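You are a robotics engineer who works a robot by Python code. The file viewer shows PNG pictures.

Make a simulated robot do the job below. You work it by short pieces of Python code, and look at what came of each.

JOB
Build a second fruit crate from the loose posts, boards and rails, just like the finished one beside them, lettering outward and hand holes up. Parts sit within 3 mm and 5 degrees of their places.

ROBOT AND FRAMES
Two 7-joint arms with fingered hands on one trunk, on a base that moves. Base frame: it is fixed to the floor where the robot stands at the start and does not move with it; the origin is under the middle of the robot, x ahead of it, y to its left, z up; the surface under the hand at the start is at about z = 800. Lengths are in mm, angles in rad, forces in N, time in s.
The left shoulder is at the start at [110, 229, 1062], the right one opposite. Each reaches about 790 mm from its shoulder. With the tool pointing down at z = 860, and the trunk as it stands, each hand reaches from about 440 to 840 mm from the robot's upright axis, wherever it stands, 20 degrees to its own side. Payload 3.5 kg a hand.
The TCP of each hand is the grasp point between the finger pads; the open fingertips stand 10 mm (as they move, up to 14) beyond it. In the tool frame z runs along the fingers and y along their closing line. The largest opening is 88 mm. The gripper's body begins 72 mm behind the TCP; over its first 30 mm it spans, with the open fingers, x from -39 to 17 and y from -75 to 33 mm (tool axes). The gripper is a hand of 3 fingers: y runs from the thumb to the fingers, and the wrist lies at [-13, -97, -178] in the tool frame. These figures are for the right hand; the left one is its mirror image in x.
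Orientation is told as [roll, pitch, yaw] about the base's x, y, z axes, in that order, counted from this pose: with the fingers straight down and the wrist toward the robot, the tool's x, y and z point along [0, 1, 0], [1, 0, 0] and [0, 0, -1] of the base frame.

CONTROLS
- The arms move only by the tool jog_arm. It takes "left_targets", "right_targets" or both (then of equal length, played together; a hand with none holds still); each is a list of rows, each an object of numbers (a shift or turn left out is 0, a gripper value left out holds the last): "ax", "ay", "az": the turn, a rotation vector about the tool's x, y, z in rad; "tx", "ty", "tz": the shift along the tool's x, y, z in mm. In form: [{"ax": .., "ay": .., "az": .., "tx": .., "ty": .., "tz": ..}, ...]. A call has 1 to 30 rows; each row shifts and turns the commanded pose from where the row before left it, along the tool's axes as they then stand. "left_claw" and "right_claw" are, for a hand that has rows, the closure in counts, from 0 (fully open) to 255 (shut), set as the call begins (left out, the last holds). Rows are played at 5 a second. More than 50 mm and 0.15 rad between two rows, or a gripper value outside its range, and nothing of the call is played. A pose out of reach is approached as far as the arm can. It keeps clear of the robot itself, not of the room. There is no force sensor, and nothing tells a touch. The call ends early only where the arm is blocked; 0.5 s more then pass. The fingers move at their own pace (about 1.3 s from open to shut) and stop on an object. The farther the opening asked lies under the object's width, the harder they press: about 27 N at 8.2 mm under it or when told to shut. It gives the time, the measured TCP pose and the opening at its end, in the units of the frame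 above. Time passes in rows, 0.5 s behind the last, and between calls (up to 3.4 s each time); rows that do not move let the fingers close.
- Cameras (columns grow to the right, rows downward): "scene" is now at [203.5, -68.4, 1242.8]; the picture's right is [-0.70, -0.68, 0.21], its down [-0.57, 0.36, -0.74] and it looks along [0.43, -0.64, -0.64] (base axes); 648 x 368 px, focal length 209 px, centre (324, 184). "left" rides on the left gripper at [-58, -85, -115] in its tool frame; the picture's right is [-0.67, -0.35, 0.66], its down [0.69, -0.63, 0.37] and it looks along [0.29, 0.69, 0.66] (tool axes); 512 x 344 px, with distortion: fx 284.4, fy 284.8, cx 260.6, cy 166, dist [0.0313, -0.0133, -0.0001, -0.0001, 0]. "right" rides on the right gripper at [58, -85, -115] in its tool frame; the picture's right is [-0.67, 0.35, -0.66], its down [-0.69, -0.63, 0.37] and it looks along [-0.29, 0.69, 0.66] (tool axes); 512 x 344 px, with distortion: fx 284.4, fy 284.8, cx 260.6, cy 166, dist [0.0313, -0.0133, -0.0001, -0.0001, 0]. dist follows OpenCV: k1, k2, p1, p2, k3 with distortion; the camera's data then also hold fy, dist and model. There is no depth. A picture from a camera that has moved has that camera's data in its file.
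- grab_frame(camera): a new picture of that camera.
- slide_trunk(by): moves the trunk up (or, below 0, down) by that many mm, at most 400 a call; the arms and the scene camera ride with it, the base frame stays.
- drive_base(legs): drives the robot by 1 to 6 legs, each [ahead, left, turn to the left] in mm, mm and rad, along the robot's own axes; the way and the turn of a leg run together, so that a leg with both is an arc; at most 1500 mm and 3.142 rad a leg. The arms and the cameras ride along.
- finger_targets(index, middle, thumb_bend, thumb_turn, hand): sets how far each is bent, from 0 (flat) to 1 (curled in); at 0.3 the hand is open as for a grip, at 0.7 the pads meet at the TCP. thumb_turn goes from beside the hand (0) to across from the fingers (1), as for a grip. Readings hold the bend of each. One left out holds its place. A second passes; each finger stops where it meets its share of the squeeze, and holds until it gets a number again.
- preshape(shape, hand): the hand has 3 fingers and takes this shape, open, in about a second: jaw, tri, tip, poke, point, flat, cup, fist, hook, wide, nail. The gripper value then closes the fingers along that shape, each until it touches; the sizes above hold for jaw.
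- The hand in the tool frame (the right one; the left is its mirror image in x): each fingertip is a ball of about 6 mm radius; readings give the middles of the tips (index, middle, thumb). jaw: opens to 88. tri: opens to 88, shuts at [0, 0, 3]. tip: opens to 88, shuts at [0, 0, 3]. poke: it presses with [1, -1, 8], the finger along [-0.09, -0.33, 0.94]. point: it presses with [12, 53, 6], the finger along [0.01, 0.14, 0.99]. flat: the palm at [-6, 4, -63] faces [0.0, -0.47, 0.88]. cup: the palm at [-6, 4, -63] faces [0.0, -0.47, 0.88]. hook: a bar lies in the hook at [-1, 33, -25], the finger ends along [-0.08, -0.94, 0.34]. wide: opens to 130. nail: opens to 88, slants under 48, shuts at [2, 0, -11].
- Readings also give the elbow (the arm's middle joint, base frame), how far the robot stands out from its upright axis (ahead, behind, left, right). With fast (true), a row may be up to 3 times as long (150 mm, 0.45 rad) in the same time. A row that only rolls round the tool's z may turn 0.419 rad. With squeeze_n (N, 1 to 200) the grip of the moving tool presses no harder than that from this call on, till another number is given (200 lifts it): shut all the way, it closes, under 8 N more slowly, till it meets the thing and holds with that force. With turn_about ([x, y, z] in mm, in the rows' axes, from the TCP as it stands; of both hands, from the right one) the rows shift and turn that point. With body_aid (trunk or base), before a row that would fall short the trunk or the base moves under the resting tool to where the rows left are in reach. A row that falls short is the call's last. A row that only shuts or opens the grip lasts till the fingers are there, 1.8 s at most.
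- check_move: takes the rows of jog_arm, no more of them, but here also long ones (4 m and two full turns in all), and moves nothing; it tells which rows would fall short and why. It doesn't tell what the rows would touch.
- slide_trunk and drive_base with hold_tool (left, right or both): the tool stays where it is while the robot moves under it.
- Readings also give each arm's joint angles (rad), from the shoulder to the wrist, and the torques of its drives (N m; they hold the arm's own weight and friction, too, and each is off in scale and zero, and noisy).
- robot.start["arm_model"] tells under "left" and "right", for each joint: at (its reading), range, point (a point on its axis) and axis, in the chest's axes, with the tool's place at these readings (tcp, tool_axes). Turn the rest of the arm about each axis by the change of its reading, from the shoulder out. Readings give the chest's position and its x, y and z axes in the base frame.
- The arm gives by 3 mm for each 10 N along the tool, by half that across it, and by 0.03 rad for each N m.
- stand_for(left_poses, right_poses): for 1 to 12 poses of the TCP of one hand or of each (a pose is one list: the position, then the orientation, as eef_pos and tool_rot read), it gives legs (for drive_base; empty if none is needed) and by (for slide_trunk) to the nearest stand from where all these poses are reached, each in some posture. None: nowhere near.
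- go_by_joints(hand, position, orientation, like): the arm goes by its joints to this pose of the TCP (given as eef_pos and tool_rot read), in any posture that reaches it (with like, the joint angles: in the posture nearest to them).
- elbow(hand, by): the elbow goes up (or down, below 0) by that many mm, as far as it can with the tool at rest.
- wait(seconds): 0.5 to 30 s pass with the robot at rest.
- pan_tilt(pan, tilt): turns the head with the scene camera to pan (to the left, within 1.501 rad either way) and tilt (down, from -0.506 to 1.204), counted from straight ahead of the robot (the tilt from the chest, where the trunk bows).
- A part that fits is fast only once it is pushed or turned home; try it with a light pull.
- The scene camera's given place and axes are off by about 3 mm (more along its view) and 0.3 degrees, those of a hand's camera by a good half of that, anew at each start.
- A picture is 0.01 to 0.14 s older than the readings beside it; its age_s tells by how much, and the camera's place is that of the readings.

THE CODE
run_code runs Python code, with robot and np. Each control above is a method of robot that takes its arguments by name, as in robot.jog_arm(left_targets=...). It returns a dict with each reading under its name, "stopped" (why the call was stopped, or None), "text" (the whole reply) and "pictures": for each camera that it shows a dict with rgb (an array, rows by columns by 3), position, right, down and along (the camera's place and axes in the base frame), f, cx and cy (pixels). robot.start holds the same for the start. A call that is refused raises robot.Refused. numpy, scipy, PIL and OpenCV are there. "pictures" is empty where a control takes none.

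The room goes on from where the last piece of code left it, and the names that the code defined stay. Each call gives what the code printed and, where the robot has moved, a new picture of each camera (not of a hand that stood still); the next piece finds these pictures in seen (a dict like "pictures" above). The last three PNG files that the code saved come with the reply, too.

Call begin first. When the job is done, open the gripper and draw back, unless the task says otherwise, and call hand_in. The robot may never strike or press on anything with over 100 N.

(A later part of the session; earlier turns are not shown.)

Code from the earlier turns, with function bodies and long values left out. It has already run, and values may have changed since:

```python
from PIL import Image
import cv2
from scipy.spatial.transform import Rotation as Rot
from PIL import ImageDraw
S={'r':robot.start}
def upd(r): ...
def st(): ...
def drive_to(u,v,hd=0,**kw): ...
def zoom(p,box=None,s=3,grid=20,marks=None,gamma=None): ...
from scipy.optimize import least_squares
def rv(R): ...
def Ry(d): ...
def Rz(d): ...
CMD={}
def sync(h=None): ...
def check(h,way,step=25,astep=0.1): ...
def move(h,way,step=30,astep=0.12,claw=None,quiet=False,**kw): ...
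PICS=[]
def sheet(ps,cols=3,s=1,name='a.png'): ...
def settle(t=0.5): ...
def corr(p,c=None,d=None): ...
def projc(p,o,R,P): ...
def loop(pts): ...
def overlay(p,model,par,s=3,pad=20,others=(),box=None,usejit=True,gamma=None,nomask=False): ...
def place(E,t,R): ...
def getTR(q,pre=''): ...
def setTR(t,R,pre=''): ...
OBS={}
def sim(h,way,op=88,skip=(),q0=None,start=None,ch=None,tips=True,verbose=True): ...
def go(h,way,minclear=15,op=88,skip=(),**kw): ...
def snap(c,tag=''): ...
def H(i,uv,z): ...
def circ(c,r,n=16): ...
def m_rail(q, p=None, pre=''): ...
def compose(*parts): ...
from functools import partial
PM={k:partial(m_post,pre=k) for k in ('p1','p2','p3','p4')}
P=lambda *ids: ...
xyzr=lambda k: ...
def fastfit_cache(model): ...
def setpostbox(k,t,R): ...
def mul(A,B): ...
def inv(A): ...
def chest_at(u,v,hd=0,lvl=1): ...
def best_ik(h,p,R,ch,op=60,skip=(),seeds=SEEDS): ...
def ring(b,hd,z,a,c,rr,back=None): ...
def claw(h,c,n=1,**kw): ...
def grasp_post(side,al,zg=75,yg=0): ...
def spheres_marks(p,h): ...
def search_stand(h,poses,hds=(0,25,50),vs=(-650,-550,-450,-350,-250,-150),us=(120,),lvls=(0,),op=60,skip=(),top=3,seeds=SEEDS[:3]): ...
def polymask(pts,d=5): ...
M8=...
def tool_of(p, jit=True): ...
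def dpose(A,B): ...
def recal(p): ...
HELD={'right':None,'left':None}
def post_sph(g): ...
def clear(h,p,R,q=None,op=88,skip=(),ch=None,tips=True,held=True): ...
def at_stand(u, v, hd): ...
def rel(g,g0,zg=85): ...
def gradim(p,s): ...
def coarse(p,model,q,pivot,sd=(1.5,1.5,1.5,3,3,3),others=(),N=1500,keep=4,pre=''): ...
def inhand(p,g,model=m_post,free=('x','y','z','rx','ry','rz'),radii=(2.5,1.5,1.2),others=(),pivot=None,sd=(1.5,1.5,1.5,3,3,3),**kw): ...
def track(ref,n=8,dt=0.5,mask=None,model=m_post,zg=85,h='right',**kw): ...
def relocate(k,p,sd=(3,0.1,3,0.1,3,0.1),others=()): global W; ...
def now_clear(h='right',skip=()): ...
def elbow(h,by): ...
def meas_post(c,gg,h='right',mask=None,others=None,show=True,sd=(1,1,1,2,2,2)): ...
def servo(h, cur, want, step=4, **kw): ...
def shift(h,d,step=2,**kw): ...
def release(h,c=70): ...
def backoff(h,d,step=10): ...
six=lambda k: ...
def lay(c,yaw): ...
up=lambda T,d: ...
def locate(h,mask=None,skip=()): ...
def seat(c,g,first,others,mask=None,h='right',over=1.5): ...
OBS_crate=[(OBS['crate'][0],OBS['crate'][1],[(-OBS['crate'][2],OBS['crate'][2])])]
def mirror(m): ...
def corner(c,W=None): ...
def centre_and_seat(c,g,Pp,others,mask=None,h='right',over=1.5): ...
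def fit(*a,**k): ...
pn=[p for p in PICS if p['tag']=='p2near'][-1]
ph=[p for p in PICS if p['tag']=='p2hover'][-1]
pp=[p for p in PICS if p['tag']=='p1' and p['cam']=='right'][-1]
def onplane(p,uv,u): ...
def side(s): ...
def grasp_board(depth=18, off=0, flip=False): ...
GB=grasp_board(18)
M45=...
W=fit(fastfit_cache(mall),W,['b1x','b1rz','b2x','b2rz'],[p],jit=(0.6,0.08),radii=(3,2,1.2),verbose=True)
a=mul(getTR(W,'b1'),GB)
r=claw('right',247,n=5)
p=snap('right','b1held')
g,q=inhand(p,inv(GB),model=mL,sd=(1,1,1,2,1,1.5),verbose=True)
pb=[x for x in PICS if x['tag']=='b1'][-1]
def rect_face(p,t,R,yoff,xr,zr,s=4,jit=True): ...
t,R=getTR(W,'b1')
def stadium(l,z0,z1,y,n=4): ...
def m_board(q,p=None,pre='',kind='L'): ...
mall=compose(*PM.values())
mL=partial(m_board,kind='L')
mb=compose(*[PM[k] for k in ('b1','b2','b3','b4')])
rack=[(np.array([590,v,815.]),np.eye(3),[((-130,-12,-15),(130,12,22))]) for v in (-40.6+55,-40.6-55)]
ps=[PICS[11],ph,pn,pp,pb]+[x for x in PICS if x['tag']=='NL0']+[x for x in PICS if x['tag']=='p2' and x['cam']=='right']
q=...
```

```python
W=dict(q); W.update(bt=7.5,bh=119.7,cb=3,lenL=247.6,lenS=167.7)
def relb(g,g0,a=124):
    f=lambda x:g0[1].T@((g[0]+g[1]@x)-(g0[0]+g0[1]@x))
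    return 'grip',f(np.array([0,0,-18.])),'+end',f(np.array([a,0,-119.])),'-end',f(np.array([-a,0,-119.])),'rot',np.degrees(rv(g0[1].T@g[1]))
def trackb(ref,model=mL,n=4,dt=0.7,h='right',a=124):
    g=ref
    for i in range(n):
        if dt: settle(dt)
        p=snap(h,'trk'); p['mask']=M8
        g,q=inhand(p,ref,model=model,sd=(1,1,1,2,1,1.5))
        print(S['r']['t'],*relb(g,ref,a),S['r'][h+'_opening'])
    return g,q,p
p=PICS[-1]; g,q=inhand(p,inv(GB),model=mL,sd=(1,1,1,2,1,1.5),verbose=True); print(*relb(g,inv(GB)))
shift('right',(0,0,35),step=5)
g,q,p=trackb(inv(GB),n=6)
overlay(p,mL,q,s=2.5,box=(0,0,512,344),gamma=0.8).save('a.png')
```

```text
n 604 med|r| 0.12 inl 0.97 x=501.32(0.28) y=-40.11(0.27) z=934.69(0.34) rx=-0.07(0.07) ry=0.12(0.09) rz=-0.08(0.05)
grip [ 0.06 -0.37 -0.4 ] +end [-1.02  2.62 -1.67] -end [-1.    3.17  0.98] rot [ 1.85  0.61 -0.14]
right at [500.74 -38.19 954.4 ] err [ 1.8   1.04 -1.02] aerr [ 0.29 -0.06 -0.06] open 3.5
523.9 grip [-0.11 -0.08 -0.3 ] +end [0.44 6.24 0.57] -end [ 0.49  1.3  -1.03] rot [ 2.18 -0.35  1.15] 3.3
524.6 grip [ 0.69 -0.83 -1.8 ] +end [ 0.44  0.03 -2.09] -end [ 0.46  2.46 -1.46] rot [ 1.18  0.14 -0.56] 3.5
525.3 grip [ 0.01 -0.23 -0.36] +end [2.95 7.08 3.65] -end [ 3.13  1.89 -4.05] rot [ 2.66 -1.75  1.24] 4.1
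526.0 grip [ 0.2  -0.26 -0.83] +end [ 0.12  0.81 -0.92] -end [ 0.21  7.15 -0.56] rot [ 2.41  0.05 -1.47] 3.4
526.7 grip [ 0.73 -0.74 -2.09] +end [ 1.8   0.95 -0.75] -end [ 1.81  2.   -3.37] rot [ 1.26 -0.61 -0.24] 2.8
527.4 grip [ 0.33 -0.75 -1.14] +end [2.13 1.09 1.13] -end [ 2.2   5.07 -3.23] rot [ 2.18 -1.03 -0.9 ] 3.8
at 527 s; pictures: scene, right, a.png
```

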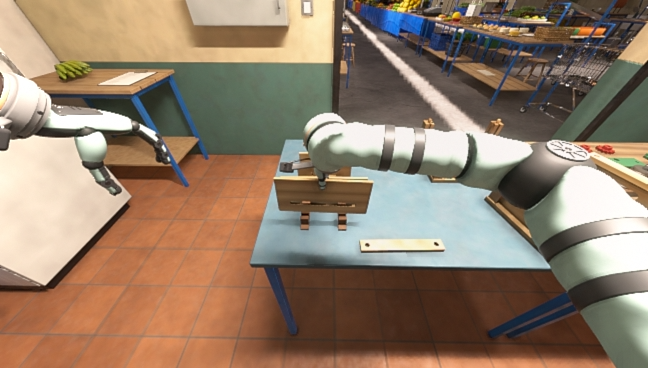

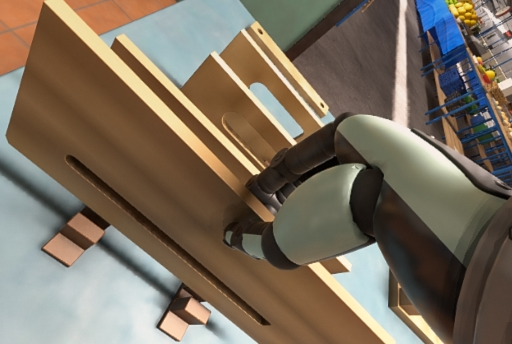

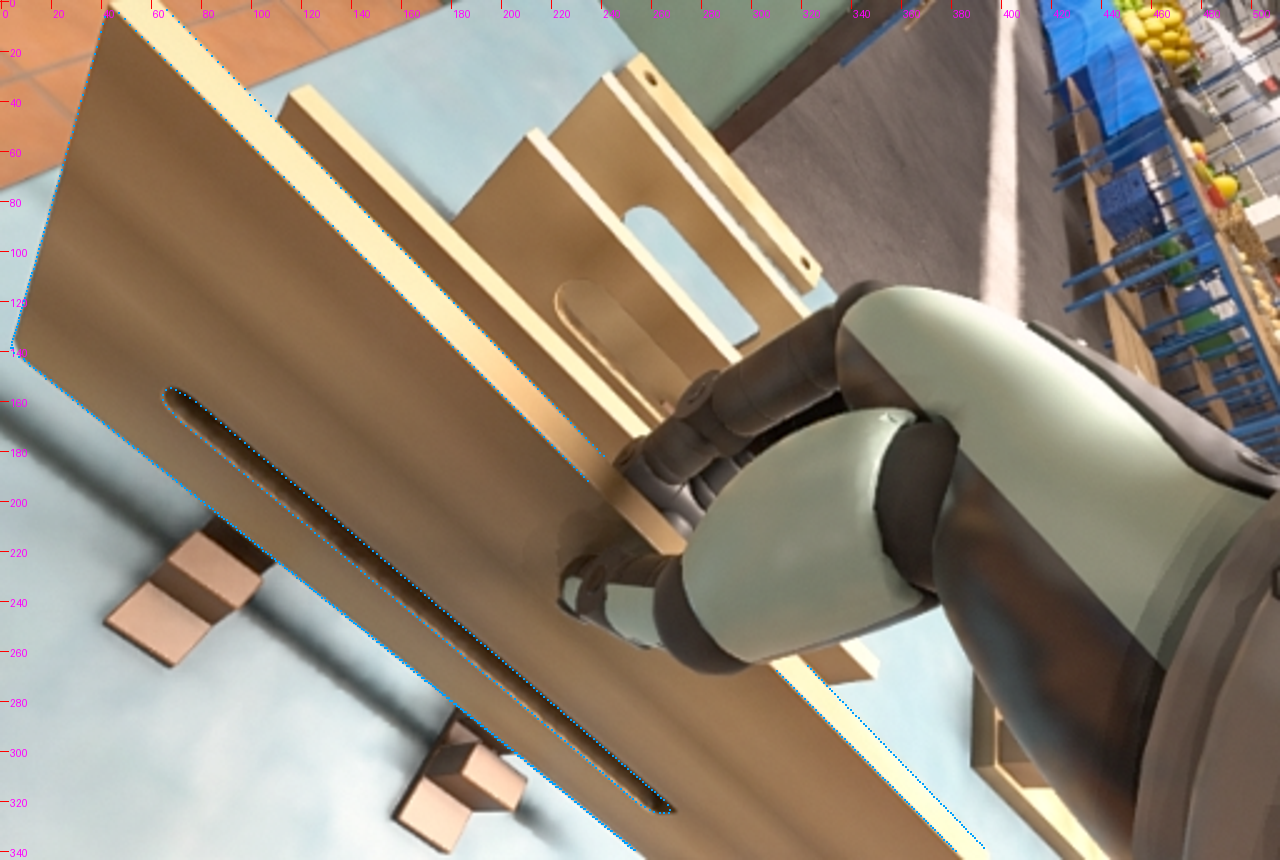

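```python
def trackb(ref,model=mL,n=4,dt=0.7,h='right',a=124,brief=False):
    ps=[]
    for i in range(n):
        if dt: settle(dt)
        p=snap(h,'trk'); p['mask']=M8; ps.append(p)
    out=[]
    for p in ps:
        g,q=inhand(p,ref,model=model,sd=(1,1,1,2,1,1.5)); x=relb(g,ref,a); out.append(np.r_[x[1],x[3],x[5],x[7],p['read'][h+'_opening']])
        if not brief: print(p['read']['t'],*x,p['read'][h+'_opening'])
    out=np.array(out)
    if brief: print('rot x',out[:,9],'\nrot y',out[:,10],'\nrot z',out[:,11],'\nopen',out[:,12],'grip',out[-1,:3])
    return g,q,p
def test(c,**kw):
    shift('right',(0,0,-42),step=5,quiet=True); settle()
    r=claw('right',c,n=6,**kw); settle(1.0); print('== claw',c,kw,S['r']['right_opening'],S['r']['right_fingertips'])
    shift('right',(0,0,42),step=4,quiet=True)
    return trackb(inv(GB),n=8,dt=0.6,brief=True)
g,q,p=test(255,squeeze_n=8)
```

```text
== claw 255 {'squeeze_n': 8} 4.7 [[4.9, 5.9, 2.5], [-8.3, 7.5, 3.0], [-0.3, -8.1, 1.6]]
rot x [2.01 1.98 2.03 2.03 2.05 2.02 2.06 1.96] 
rot y [-0.4  -0.44 -0.4  -0.4  -0.4  -0.4  -0.37  0.83] 
rot z [0.08 0.1  0.08 0.08 0.07 0.08 0.06 0.52] 
open [4.5 4.5 4.5 4.5 4.5 4.5 4.4 3.1] grip [ 0.15 -0.26 -1.58]
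at 540 s; pictures: scene
```

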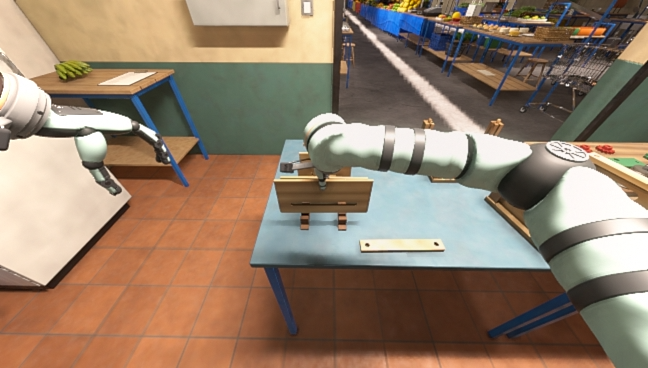

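```python
g,q,p=trackb(inv(GB),n=14,dt=0.6,brief=True)
```

```text
rot x [1.96 1.95 1.98 1.93 1.91 1.95 1.98 2.06 2.   2.05 2.05 1.73 1.72 1.71] 
rot y [ 0.84  0.81  0.81  0.79  0.78  0.8   0.81  0.42  0.32  0.32  0.31 -0.79 -0.75 -0.67] 
rot z [ 0.52  0.52  0.52  0.54  0.54  0.53  0.52 -1.18 -1.11 -1.13 -1.13  0.81  0.9   0.89] 
open [3.1 3.1 3.1 3.1 3.1 3.1 3.1 3.8 3.8 3.8 3.8 3.3 3.3 3.3] grip [-0.06 -0.47 -1.79]
at 548 s; pictures: scene
```

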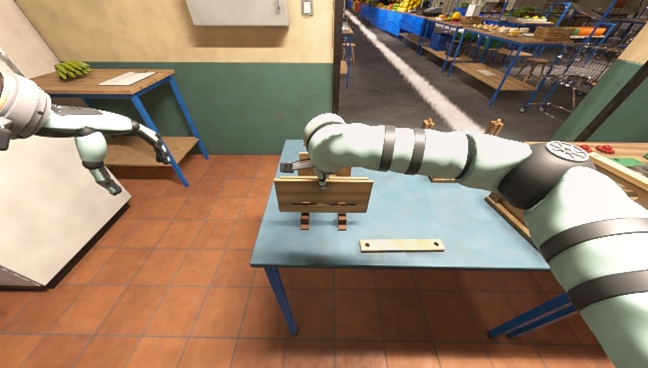

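```python
def test2(i,m,t,n=14):
    shift('right',(0,0,-44),step=5,quiet=True); settle()
    r=upd(robot.finger_targets(index=i,middle=m,thumb_bend=t,hand='right')); settle(2.0); r=S['r']; print('== ft',i,m,t,r['right_opening'],r['right_fingertips'],r['right_bend'])
    shift('right',(0,0,12),step=3,quiet=True); settle()
    p=snap('right'); p['mask']=M8; g,q=inhand(p,inv(GB),model=mL,sd=(1,1,3,2,1,1.5)); x=relb(g,inv(GB)); print(*x)
    if x[1][2]<-5: print('slipping'); shift('right',(0,0,32),step=4,quiet=True); return g,q,p
    shift('right',(0,0,32),step=4,quiet=True)
    return trackb(inv(GB),n=n,dt=0.6,brief=True)
g,q,p=test2(0.72,0.72,0.71)
```

```text
== ft 0.72 0.72 0.71 5.0 [[5.1, 6.7, 2.6], [-9.0, 3.8, 0.1], [0.1, -12.9, 4.2]] [0.69, 0.71, 0.69, 1.0]
grip [-0.52 -0.09 -2.26] +end [ 0.09 -3.57 -1.45] -end [ 0.13  0.97 -3.05] rot [-0.68 -0.36 -1.05]
rot x [4.17 2.65 2.92 2.87 3.76 3.09 3.06 2.54 3.85 2.87 2.63 3.68 3.4  3.01] 
rot y [-1.69 -2.3  -1.57 -1.94 -2.18 -1.91 -1.79 -2.08 -1.8  -1.94 -2.01 -1.79 -0.92 -2.06] 
rot z [0.73 1.18 0.67 0.94 1.03 0.95 0.89 0.93 0.91 0.96 0.95 0.9  0.57 1.07] 
open [5.8 5.8 5.8 5.8 5.8 5.8 5.8 5.8 5.8 5.8 5.8 5.8 5.8 5.8] grip [-2.47  3.08  1.73]
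at 566 s; pictures: scene
```

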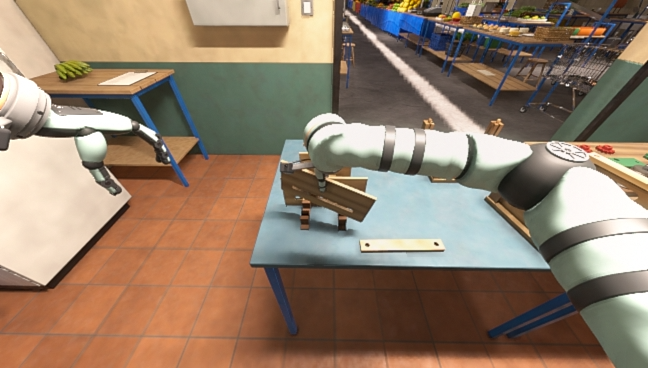

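```python
p=snap('right'); p['mask']=M8; ps=snap('scene')
g0b=inv(GB); best=None
for ang in (-25,-20,-15,-10):
    gg=mul(g0b,mul((np.array([0,0,-18.]),Ry(ang)),(np.array([0,0,18.]),np.eye(3))))
    T=tool_of(p,False); q=dict(W,**setTR(*mul(T,gg))); q,sc=coarse(p,mL,q,(0,0,-18),(2,1.5,2,3,3,2))
    print(ang,sc)
    if best is None or sc>best[0]: best=(sc,q)
q=fit(mL,best[1],['x','y','z','rx','ry','rz'],[p],jit=None,radii=(2.5,1.5,1.2),sp=3,verbose=True)
g=mul(inv(T),getTR(q)); print(*relb(g,g0b)); t,R=getTR(q)
print([ (t+R@np.array([x,0,-119.7])).round(1) for x in (124,55,-55,-124)], S['r']['right_fingertips'])
sheet([overlay(p,mL,q,s=1.8,box=(0,0,512,344),gamma=0.8),zoom(ps,(250,120,420,260),4.4)],2)
```

```text
-25 0.29786965440409796
-20 0.30446330913294406
-15 0.26601614929024125
-10 0.22170823204162018
n 223 med|r| 0.14 inl 0.87 x=494.78(0.71) y=-46.38(1.32) z=979.28(1.09) rx=-0.18(0.09) ry=-2.23(0.22) rz=-1.15(0.16)
grip [ 2.18  4.83 11.78] +end [33.29  0.49 74.06] -end [ 56.84   4.4  -31.34] rot [ -1.13 -25.14  -1.19]
[array([499.7, 116.9, 924.3]), array([498.5,  54.5, 894.7]), array([496.6, -44.8, 847.6]), array([ 495.4, -107.2,  818. ])] [[5.1, 6.7, 2.6], [-7.3, 1.3, -0.2], [1.2, -13.6, 4.7]]
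at 566 s; pictures: a.png
```

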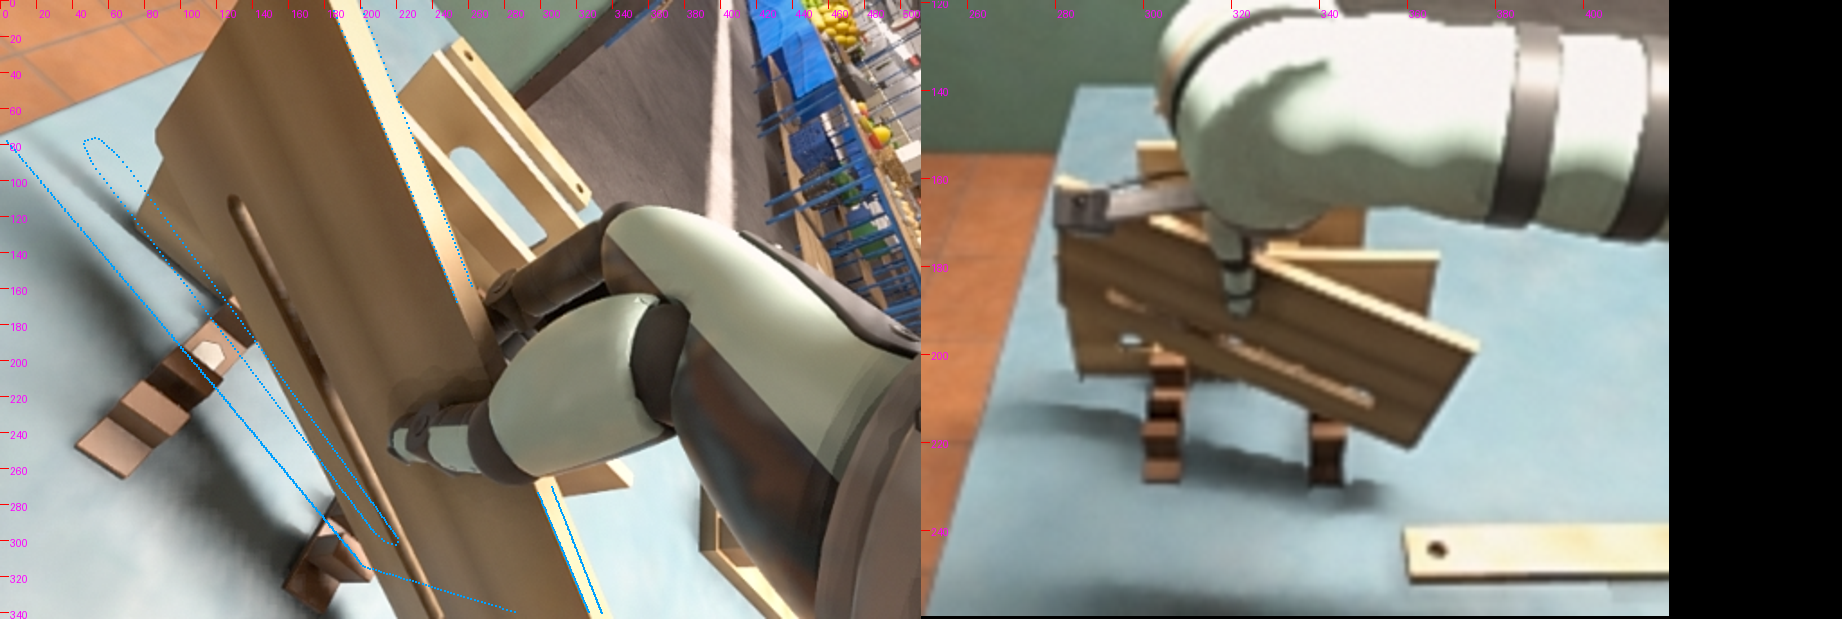

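```python
def pnp(obs,T0):
    def f(x):
        t=T0[0]+x[:3]; R=Rot.from_rotvec(x[3:]).as_matrix()@T0[1]
        return np.concatenate([(projc(p,*corr(p),(t+R@np.array(X,float))[None])[0]-np.array(uv))*w for p,X,uv,w in obs])
    s=least_squares(f,np.zeros(6),x_scale=[1,1,1,.01,.01,.01]); x=s.x; print('res',s.fun)
    return T0[0]+x[:3],Rot.from_rotvec(x[3:]).as_matrix()@T0[1]
obs=[(p,(123.8,3.75,-117),(87,73),1),(p,(90,3.75,-82),(129,109),1),(ps,(-123.8,3.75,0),(376,199),1),(ps,(-123.8,3.75,-119),(361,221.3),1),(ps,(123.8,3.75,0),(281,161),1),(ps,(90,3.75,-82),(292,186.3),1),(ps,(-90,3.75,-82),(352.5,211.2),1)]
Tb=pnp(obs,getTR(q)); q=dict(W,**setTR(*Tb)); q,sc=coarse(p,mL,q,(0,0,-18),(2,2,2,2,2,2)); print(sc)
q=fit(mL,q,['x','y','z','rx','ry','rz'],[p],jit=None,radii=(2.5,1.5,1.2),sp=3,verbose=True)
g=mul(inv(T),getTR(q)); print(*relb(g,g0b)); t,R=getTR(q)
print([ (t+R@np.array([x,0,-119.7])).round(1) for x in (124,55,-55,-124)],[ (t+R@np.array([x,0,0])).round(1) for x in (124,0,-124)])
sheet([overlay(p,mL,q,s=1.8,box=(0,0,512,344),gamma=0.8),overlay(ps,mL,q,box=(250,120,420,260),s=4.4)],2)
```

```text
res [-0.68  0.48  1.   -0.57  0.05  0.68 -0.29  0.44 -0.76  0.86 -0.42 -0.16  0.53 -0.3 ]
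0.6335241958484774
n 503 med|r| 0.18 inl 0.97 x=491.32(0.50) y=-50.08(0.26) z=981.08(0.34) rx=-0.12(0.09) ry=0.55(0.13) rz=-0.21(0.08)
grip [-6.42  5.93 12.31] +end [  0.07 -49.    38.93] -end [17.87 29.53 -9.49] rot [ -7.38 -10.23 -19.31]
[array([549.3,  83.5, 888.9]), array([527.3,  19.6, 875.2]), array([492.3, -82.4, 853.4]), array([ 470.3, -146.4,  839.7])] [array([ 530.8,   64.9, 1005.7]), array([491.3, -50.1, 981.1]), array([ 451.9, -165. ,  956.5])]
at 566 s; pictures: a.png
```

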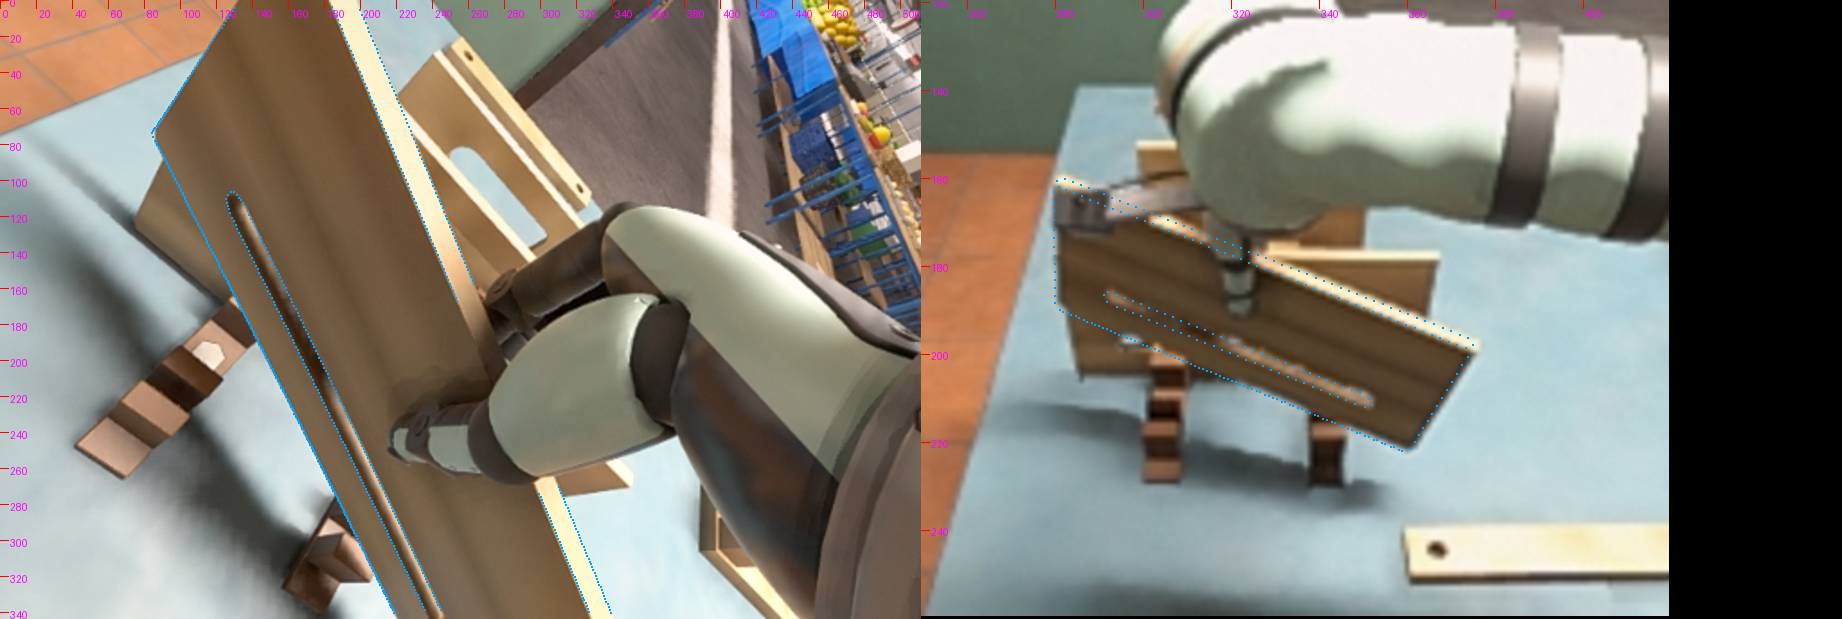

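```python
RACK=(np.array([499.2,-40.5,925.6]),Rz(90))
shift('right',(-3,0,8),step=3,quiet=True)
cur=up(getTR(q),8); cur=(cur[0]+[-3,0,0],cur[1])
servo('right',cur,up(RACK,48),step=4); settle()
def meas_held(g,model=mL,h='right',sd=(1.5,1.5,1.5,2,2,2),refs=('b2','b3','b4','r2','r1')):
    p=snap(h); p['mask']=M8
    g2,q=inhand(p,g,model=model,sd=sd)
    fit(fastfit_cache(compose(*[PM[k] for k in refs])),W,[],[p],jit=(0.6,0.08),radii=(3,2,1.2),others=model(q)[1]+OBS_crate,sp=3)
    T=tool_of(p); return p,g2,mul(T,g2)
p,g2,Pb=meas_held(g); print(dpose(g2,g),dpose(Pb,RACK)); g=g2
overlay(p,compose(partial(mL,pre='h'),PM['b2'],PM['b3']),dict(W,**setTR(*Pb,'h')),s=2,box=(0,0,512,344),gamma=0.8).save('a.png')
```

```text
right at [502.13 -31.76 945.4 ] err [ 1.9   1.35 -0.3 ] aerr [ 0.04  0.14 -0.18] open 5.8
[-1.37 -0.72  0.57 -1.19  2.44  0.08] [-0.03 -1.32 47.71  2.48 -0.38 -0.33]
at 570 s; pictures: scene, right, a.png
```

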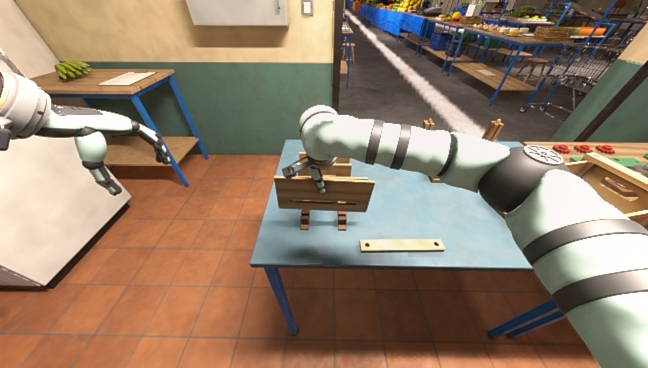

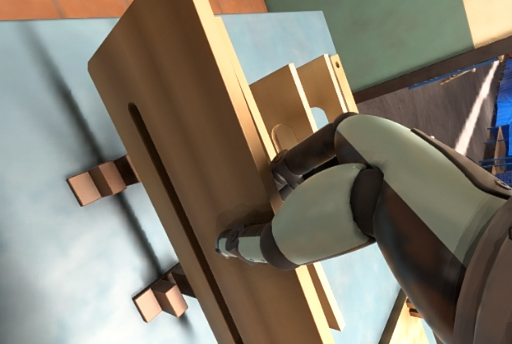

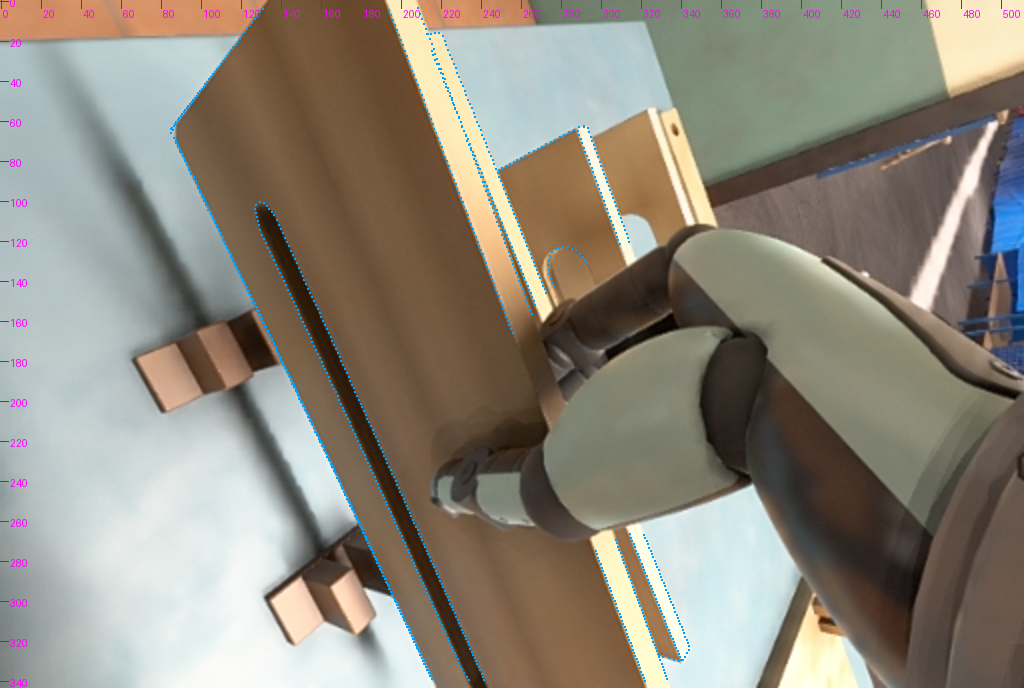

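```python
servo('right',Pb,up(RACK,37),step=3); settle()
p,g2,Pb=meas_held(g); print(dpose(g2,g),dpose(Pb,RACK)); g=g2
servo('right',Pb,up(RACK,35),step=3,quiet=True); shift('right',(0,0,-13),step=2); settle()
p,g2,Pb=meas_held(g); print(dpose(g2,g),dpose(Pb,RACK)); sl=np.abs(dpose(g2,g)).max(); g=g2
if sl<2.5 and Pb[0][2]-RACK[0][2]<26:
    servo('right',Pb,up(RACK,0),step=3); settle()
    p,g2,Pb=meas_held(g); print(dpose(g2,g),dpose(Pb,RACK)); g=g2
```

```text
right at [500.68 -31.89 935.1 ] err [0.65 1.1  0.47] aerr [0.1  0.39 0.06] open 5.8
[-0.9  -1.21 -0.27 -0.81  0.73 -0.34] [-0.9  -0.63 38.61  1.26 -0.09  0.55]
right at [501.63 -31.85 917.  ] err [ 0.67  1.18 -0.85] aerr [-0.03  0.38 -0.01] open 5.8
[-0.67 -0.39  0.17 -0.49  1.08 -0.03] [-0.42 -0.67 21.22  0.84 -0.22 -0.09]
right at [501.31 -32.4  896.1 ] err [ 0.05  0.38 -0.41] aerr [ 0.2   0.2  -0.17] open 5.8
[-0.22  0.33  0.38 -0.    0.48 -0.03] [ 0.05 -0.92  0.1   0.77  0.   -0.19]
at 578 s; pictures: scene, right
```

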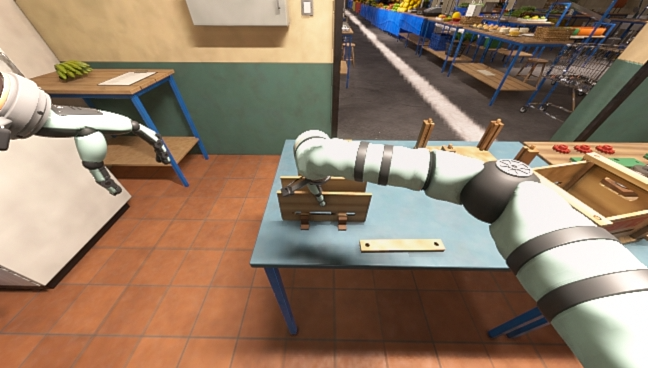

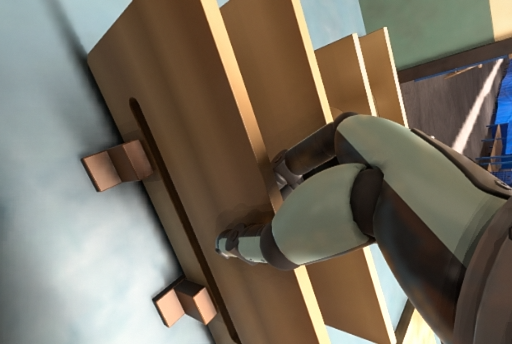

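```python
claw('right',150,n=3,squeeze_n=200); W.update(setTR(*RACK,'b1'))
move('right',up(CMD['right'],55),step=8); go('right',up(a,55),op=36,skip=('b1',)); settle()
p=snap('right','b1'); p['mask']=M45
W=fit(fastfit_cache(mall),W,['b1x','b1y','b1rz','b1ry'],[p],jit=(0.6,0.08),radii=(3,2,1.2),verbose=True); recal(p)
t,R=getTR(W,'b1'); a=mul((t,Rz(90)),GB)
go('right',[up(a,30),a],op=36,skip=('b1',),step=8,minclear=10); settle()
claw('right',205,n=2)
r=upd(robot.finger_targets(index=0.685,middle=0.685,thumb_bend=0.685,hand='right'))
for i in range(5):
    r=S['r']; print(r['right_opening'],r['right_fingertips'],r['right_bend']); settle(0.6)
shift('right',(0,0,12),step=3)
g,q,p=trackb(inv(GB),n=6,dt=0.6,brief=True); print(S['r']['right_fingertips'],S['r']['right_bend'])
```

```text
right at [501.72 -32.35 951.  ] err [ 0.46  0.43 -0.51] aerr [ 0.22  0.15 -0.17] open 36.8
right at [499.28 -39.39 964.9 ] err [ 0.34 -0.16 -0.52] aerr [ 0.06  0.23 -0.06] open 36.8
n 780 med|r| 0.14 inl 0.96 b1x=499.58(0.10) b1y=-41.24(0.14) b1rz=0.42(0.04) b1ry=0.01(0.07)
right at [499.88 -38.73 910.5 ] err [ 0.3   1.01 -0.1 ] aerr [-0.11 -0.23 -0.09] open 36.8
3.0 [[5.4, 8.2, 3.3], [-10.1, 8.7, 3.7], [0.9, -8.7, 4.0]] [0.69, 0.68, 0.68, 1.0]
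3.0 [[4.9, 7.8, 4.4], [-8.0, 7.9, 3.9], [0.9, -8.7, 4.0]] [0.68, 0.68, 0.68, 1.0]
3.0 [[4.9, 7.8, 4.4], [-8.0, 7.9, 3.9], [0.9, -8.7, 4.0]] [0.68, 0.68, 0.68, 1.0]
3.0 [[4.9, 7.8, 4.4], [-8.0, 7.9, 3.9], [0.9, -8.7, 4.0]] [0.68, 0.68, 0.68, 1.0]
3.0 [[4.9, 7.8, 4.4], [-8.0, 7.9, 3.9], [0.9, -8.7, 4.0]] [0.68, 0.68, 0.68, 1.0]
right at [498.84 -40.2  922.3 ] err [-0.74 -0.46 -0.3 ] aerr [-0.11 -0.23 -0.09] open 2.8
rot x [1.21 1.2  1.18 1.2  1.2  1.2 ] 
rot y [-0.26 -0.29 -0.29 -0.31 -0.31 -0.3 ] 
rot z [-0.07 -0.07 -0.07 -0.06 -0.07 -0.07] 
open [2.8 2.8 2.8 2.8 2.8 2.8] grip [ 0.47 -0.84 -1.67]
[[4.9, 7.8, 4.4], [-8.0, 7.9, 3.9], [0.9, -8.7, 4.0]] [0.68, 0.68, 0.68, 1.0]
at 596 s; pictures: scene, right
```

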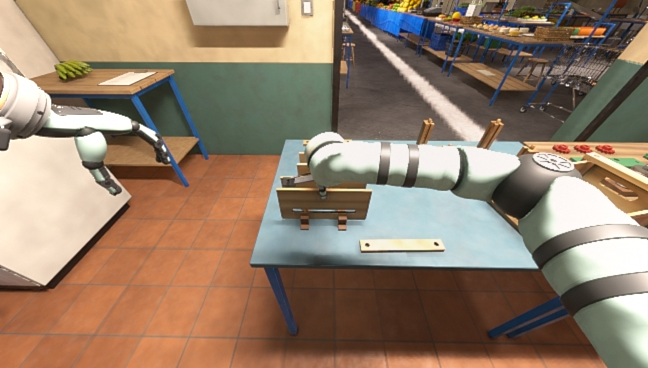

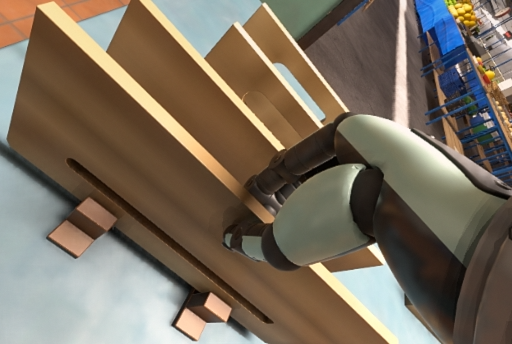

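```python
shift('right',(0,0,26),step=3)
g,q,p=trackb(inv(GB),n=12,dt=0.9,brief=True); print(S['r']['right_fingertips'],S['r']['right_bend'])
```

```text
right at [498.6  -39.86 948.1 ] err [-0.98 -0.13 -0.5 ] aerr [-0.11 -0.23 -0.09] open 2.8
rot x [1.85 1.83 1.86 1.84 1.83 1.87 1.88 1.88 1.86 1.87 1.89 1.88] 
rot y [-0.57 -0.57 -0.58 -0.6  -0.59 -0.59 -0.59 -0.59 -0.6  -0.59 -0.58 -0.59] 
rot z [0.27 0.26 0.26 0.27 0.28 0.26 0.26 0.25 0.26 0.25 0.25 0.25] 
open [2.8 2.8 2.8 2.8 2.8 2.8 2.8 2.8 2.8 2.8 2.8 2.8] grip [-0.03 -0.36 -1.13]
[[4.9, 7.8, 4.4], [-8.0, 7.9, 3.9], [0.9, -8.7, 4.0]] [0.68, 0.68, 0.68, 1.0]
at 609 s; pictures: scene, right
```

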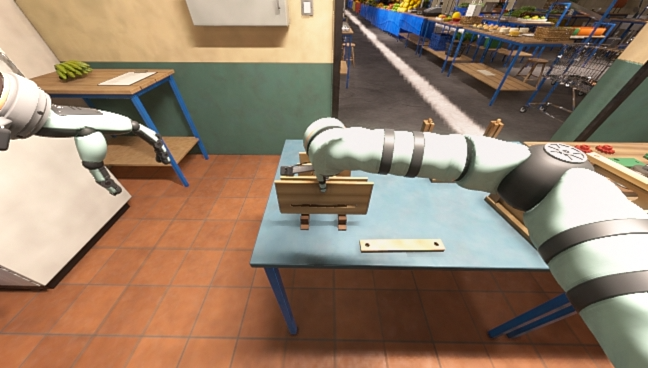

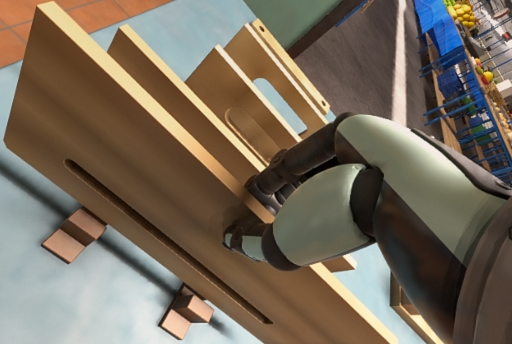

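```python
def board_sph(g,a=124): return np.array([np.r_[g[0]+g[1]@[x,0,z],5] for x in np.linspace(-a+4,a-4,13) for z in (-115,-60,-4)])
GH=g; HELD['right']=board_sph(g); OBS.pop('b1')
shift('right',(0,0,150),step=15)
drive_to(110,-450,np.radians(22)); sync(); upd(robot.pan_tilt(pan=-0.55,tilt=0.5))
F=side('F'); tg=mul(F,inv(GH))
way=[(tg[0]+[-60,60,175],tg[1]),up(tg,150)]
sim('right',way+[tg],op=8,skip=('held',)); print(check('right',way+[tg])[:100])
go('right',way,op=8,step=15,astep=0.05,minclear=8); settle(1); st()
def meas_board(s,g,model,refs,h='right',sd=(1,1,1,1.5,1.5,1),show=False,a=124,mask=None):
    p=snap(h,'board'+s); p['mask']=M8 if mask is None else mask
    solids=sum([PM[k](W)[1] for k in refs],[])
    g2,q=inhand(p,g,model=model,sd=sd,others=solids)
    ref=fastfit_cache(compose(*[PM[k] for k in refs]))
    fit(ref,W,[],[p],jit=(0.6,0.08),radii=(3,2,1.2),others=model(q)[1]+OBS_crate,sp=3)
    T=tool_of(p); Pb=mul(T,g2); Sd=side(s); D=mul(inv(Sd),Pb)
    e=[D[0]+D[1]@[x,0,-W['bh']] for x in (a,-a)]
    print('+end',e[0]-[a,0,0],'-end',e[1]+[a,0,0],'top',D[0],'rot',np.degrees(rv(D[1])),'| slip',dpose(g2,g),'| t-c',dpose(T,CMD[h])[:3],'jit',p['jit'][:3])
    if show: overlay(p,compose(partial(model,pre='h'),ref),dict(W,**setTR(*Pb,'h')),s=2.5,box=(0,0,512,344),gamma=0.8,others=OBS_crate).save('a.png')
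    return p,g2,Pb
REF=['base','p1','p2','p3','p4']
p,g,Pb=meas_board('F',GH,mL,REF,show=True)
```

```text
right at [ 497.82  -38.66 1099.4 ] err [-1.76  1.07  0.8 ] aerr [-0.11 -0.11 -0.08] open 2.8
sim clear (90.8, 'cam', 'p3', array([ 888., -582.,  922.])) margin 0.90 err 0.000 q [ 1.36  1.21 -1.11  1.28  1.4  -1.26  1.25]
every row is in reach
right fingertips at the last pose, as now bent (base frame): [[629.0, -860.0, 
right at [ 888.07 -583.71 1071.3 ] err [ 0.46 -2.09 -1.2 ] aerr [-0.1   0.16  0.16] open 2.7
left [ 401.71  -34.96 1109.1 ] rpy [ 0.   -0.23  2.26] open 65.0 q [ 1.87  1.87 -1.18  2.21  2.2  -1.4   0.91] elb [  40.1    69.38 1220.7 ]
right [ 888.29 -583.74 1071.7 ] rpy [-0.8  -1.72 -0.2 ] open 2.7 q [ 1.64  1.24 -1.06  1.19  1.66 -1.59  1.19] elb [ 557.78 -753.24 1171.  ]
base (array([ 109.96, -459.73]), np.float64(0.38051914291880923)) out [709.0, 263.0, 588.0, 507.0] trunk [-185.0, 269.0] chest [ 140.52 -445.32 1106.5 ] t 624.0
+end [-1.44 -1.4  30.04] -end [-1.4   2.17 27.43] top [ -2.72  -2.42 148.39] rot [ 1.35 -0.61 -0.82] | slip [-0.31  0.62  0.8   1.23  0.65  0.97] | t-c [ 1.74 -2.43 -0.83] jit [ 0.13 -0.29  0.3 ]
at 624 s; pictures: scene, right, left, a.png
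```

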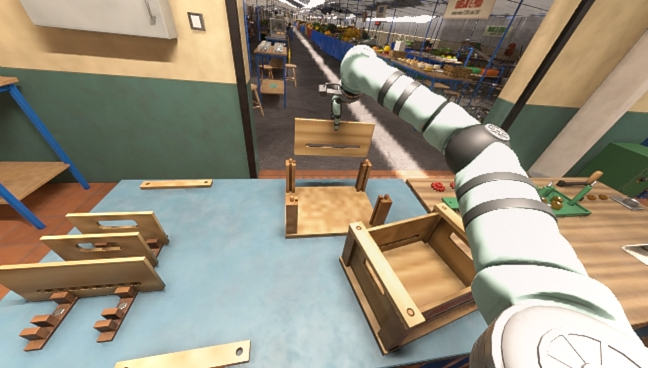

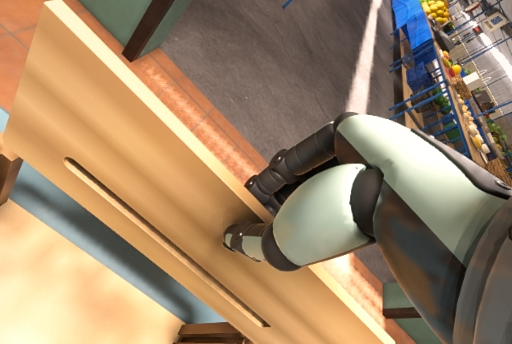

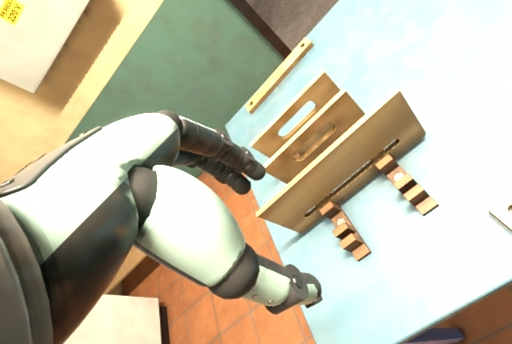

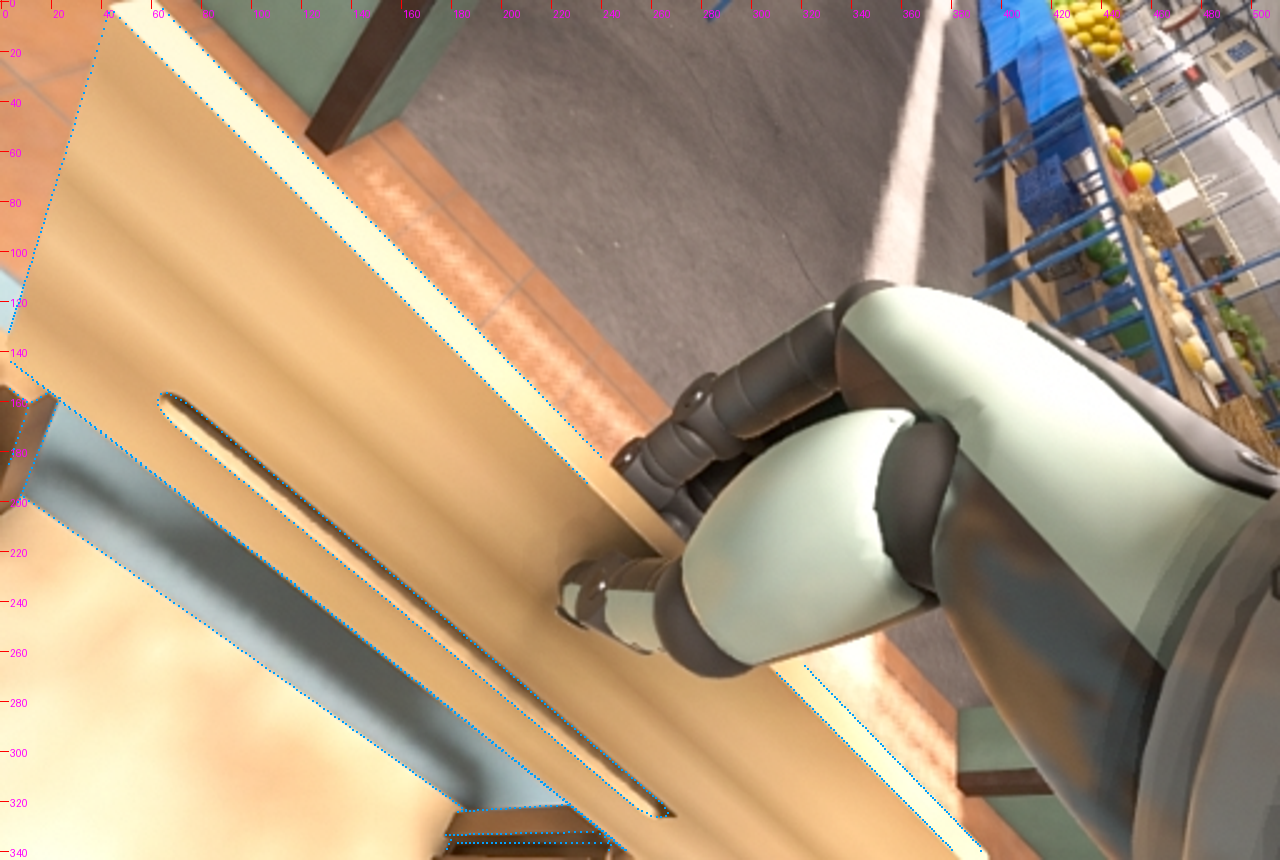

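```python
BH=W['bh']; TOP=120.2
servo('right',Pb,up(F,TOP+20),step=3); settle(1)
p,g,Pb=meas_board('F',g,mL,REF)
servo('right',Pb,up(F,TOP+4),step=3); settle(1)
p,g,Pb=meas_board('F',g,mL,REF)
def ends_view(p,model,Pb,refs,a=124,name='a.png'):
    m=compose(partial(model,pre='h'),*[PM[k] for k in refs]); qq=dict(W,**setTR(*Pb,'h')); ims=[]
    for x in (a,-a):
        u=projc(p,*corr(p),(Pb[0]+Pb[1]@[x,0,-120])[None])[0]; x0=int(np.clip(u[0]-40,0,432)); y0=int(np.clip(u[1]-35,0,274))
        ims.append(overlay(p,m,qq,s=8,box=(x0,y0,x0+80,y0+70),gamma=0.8))
    sheet(ims,2,name=name)
ends_view(p,mL,Pb,REF)
```

```text
right at [ 885.66 -580.78 1063.5 ] err [ 0.23 -1.71 -0.69] aerr [0.22 0.48 0.08] open 2.7
+end [ 1.56  1.78 21.24] -end [ 1.56  2.15 19.42] top [  0.68   0.41 140.01] rot [ 0.74 -0.42 -0.08] | slip [ 0.06  0.43  0.4   0.42  0.12 -0.  ] | t-c [ 0.87 -1.72 -0.56] jit [0.14 0.12 0.34]
right at [ 886.84 -581.62 1049.3 ] err [ 0.85 -1.77  0.98] aerr [-0.03  0.41 -0.1 ] open 2.7
+end [ 0.41 -0.16  4.55] -end [0.41 0.09 4.5 ] top [  0.38  -0.49 124.22] rot [ 0.22 -0.01 -0.06] | slip [-0.01  0.37  0.41  0.28  0.28  0.01] | t-c [ 0.99 -1.38 -0.13] jit [-0.48  0.31  0.61]
at 629 s; pictures: scene, right, a.png
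```

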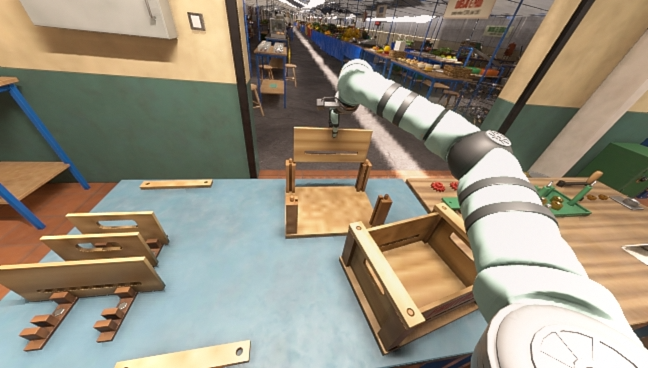

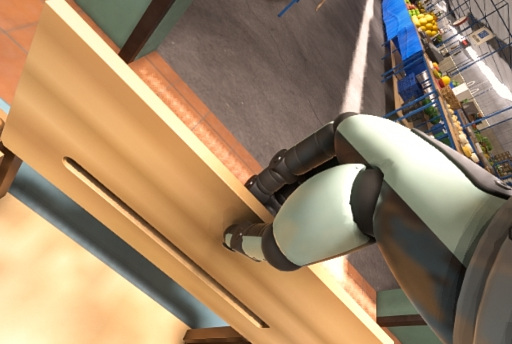

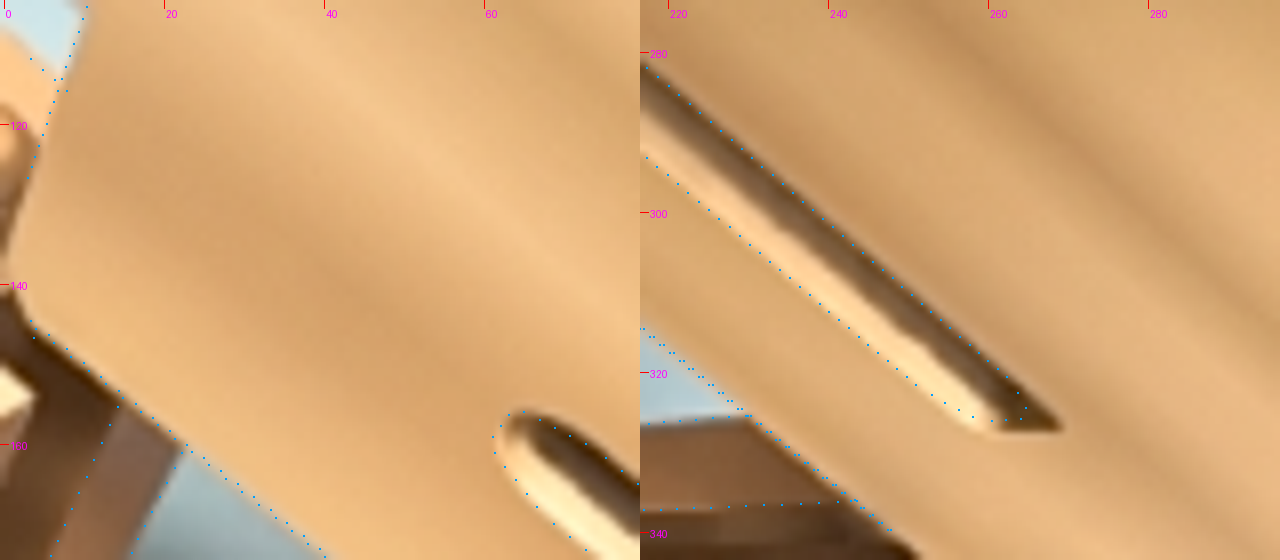

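```python
print(*relb(GH,inv(GB))); print(*relb(g,inv(GB))); print(S['r']['right_fingertips'])
pa=[x for x in PICS if x['tag']=='trk'][-1]; pl=[x for x in PICS if x['tag']=='boardF']
ims=[]
for x in (pa,pl[0],pl[-1]):
    qq=dict(W,**setTR(*mul(tool_of(x),GH)))
    for box in ((30,0,90,45),(50,140,110,185),(235,295,295,340)): ims.append(overlay(x,mL,qq,s=7,box=box,gamma=0.8))
sheet(ims,3)
```

```text
grip [-0.03 -0.36 -1.13] +end [0.99 3.47 0.21] -end [ 1.    2.43 -2.35] rot [ 1.88 -0.59  0.25]
grip [ 0.06 -1.18 -2.69] +end [2.95 3.84 1.1 ] -end [ 3.08  7.2  -5.95] rot [ 3.81 -1.65 -0.72]
[[4.9, 7.8, 4.4], [-8.0, 7.9, 3.9], [0.9, -8.7, 4.0]]
at 629 s; pictures: a.png
```

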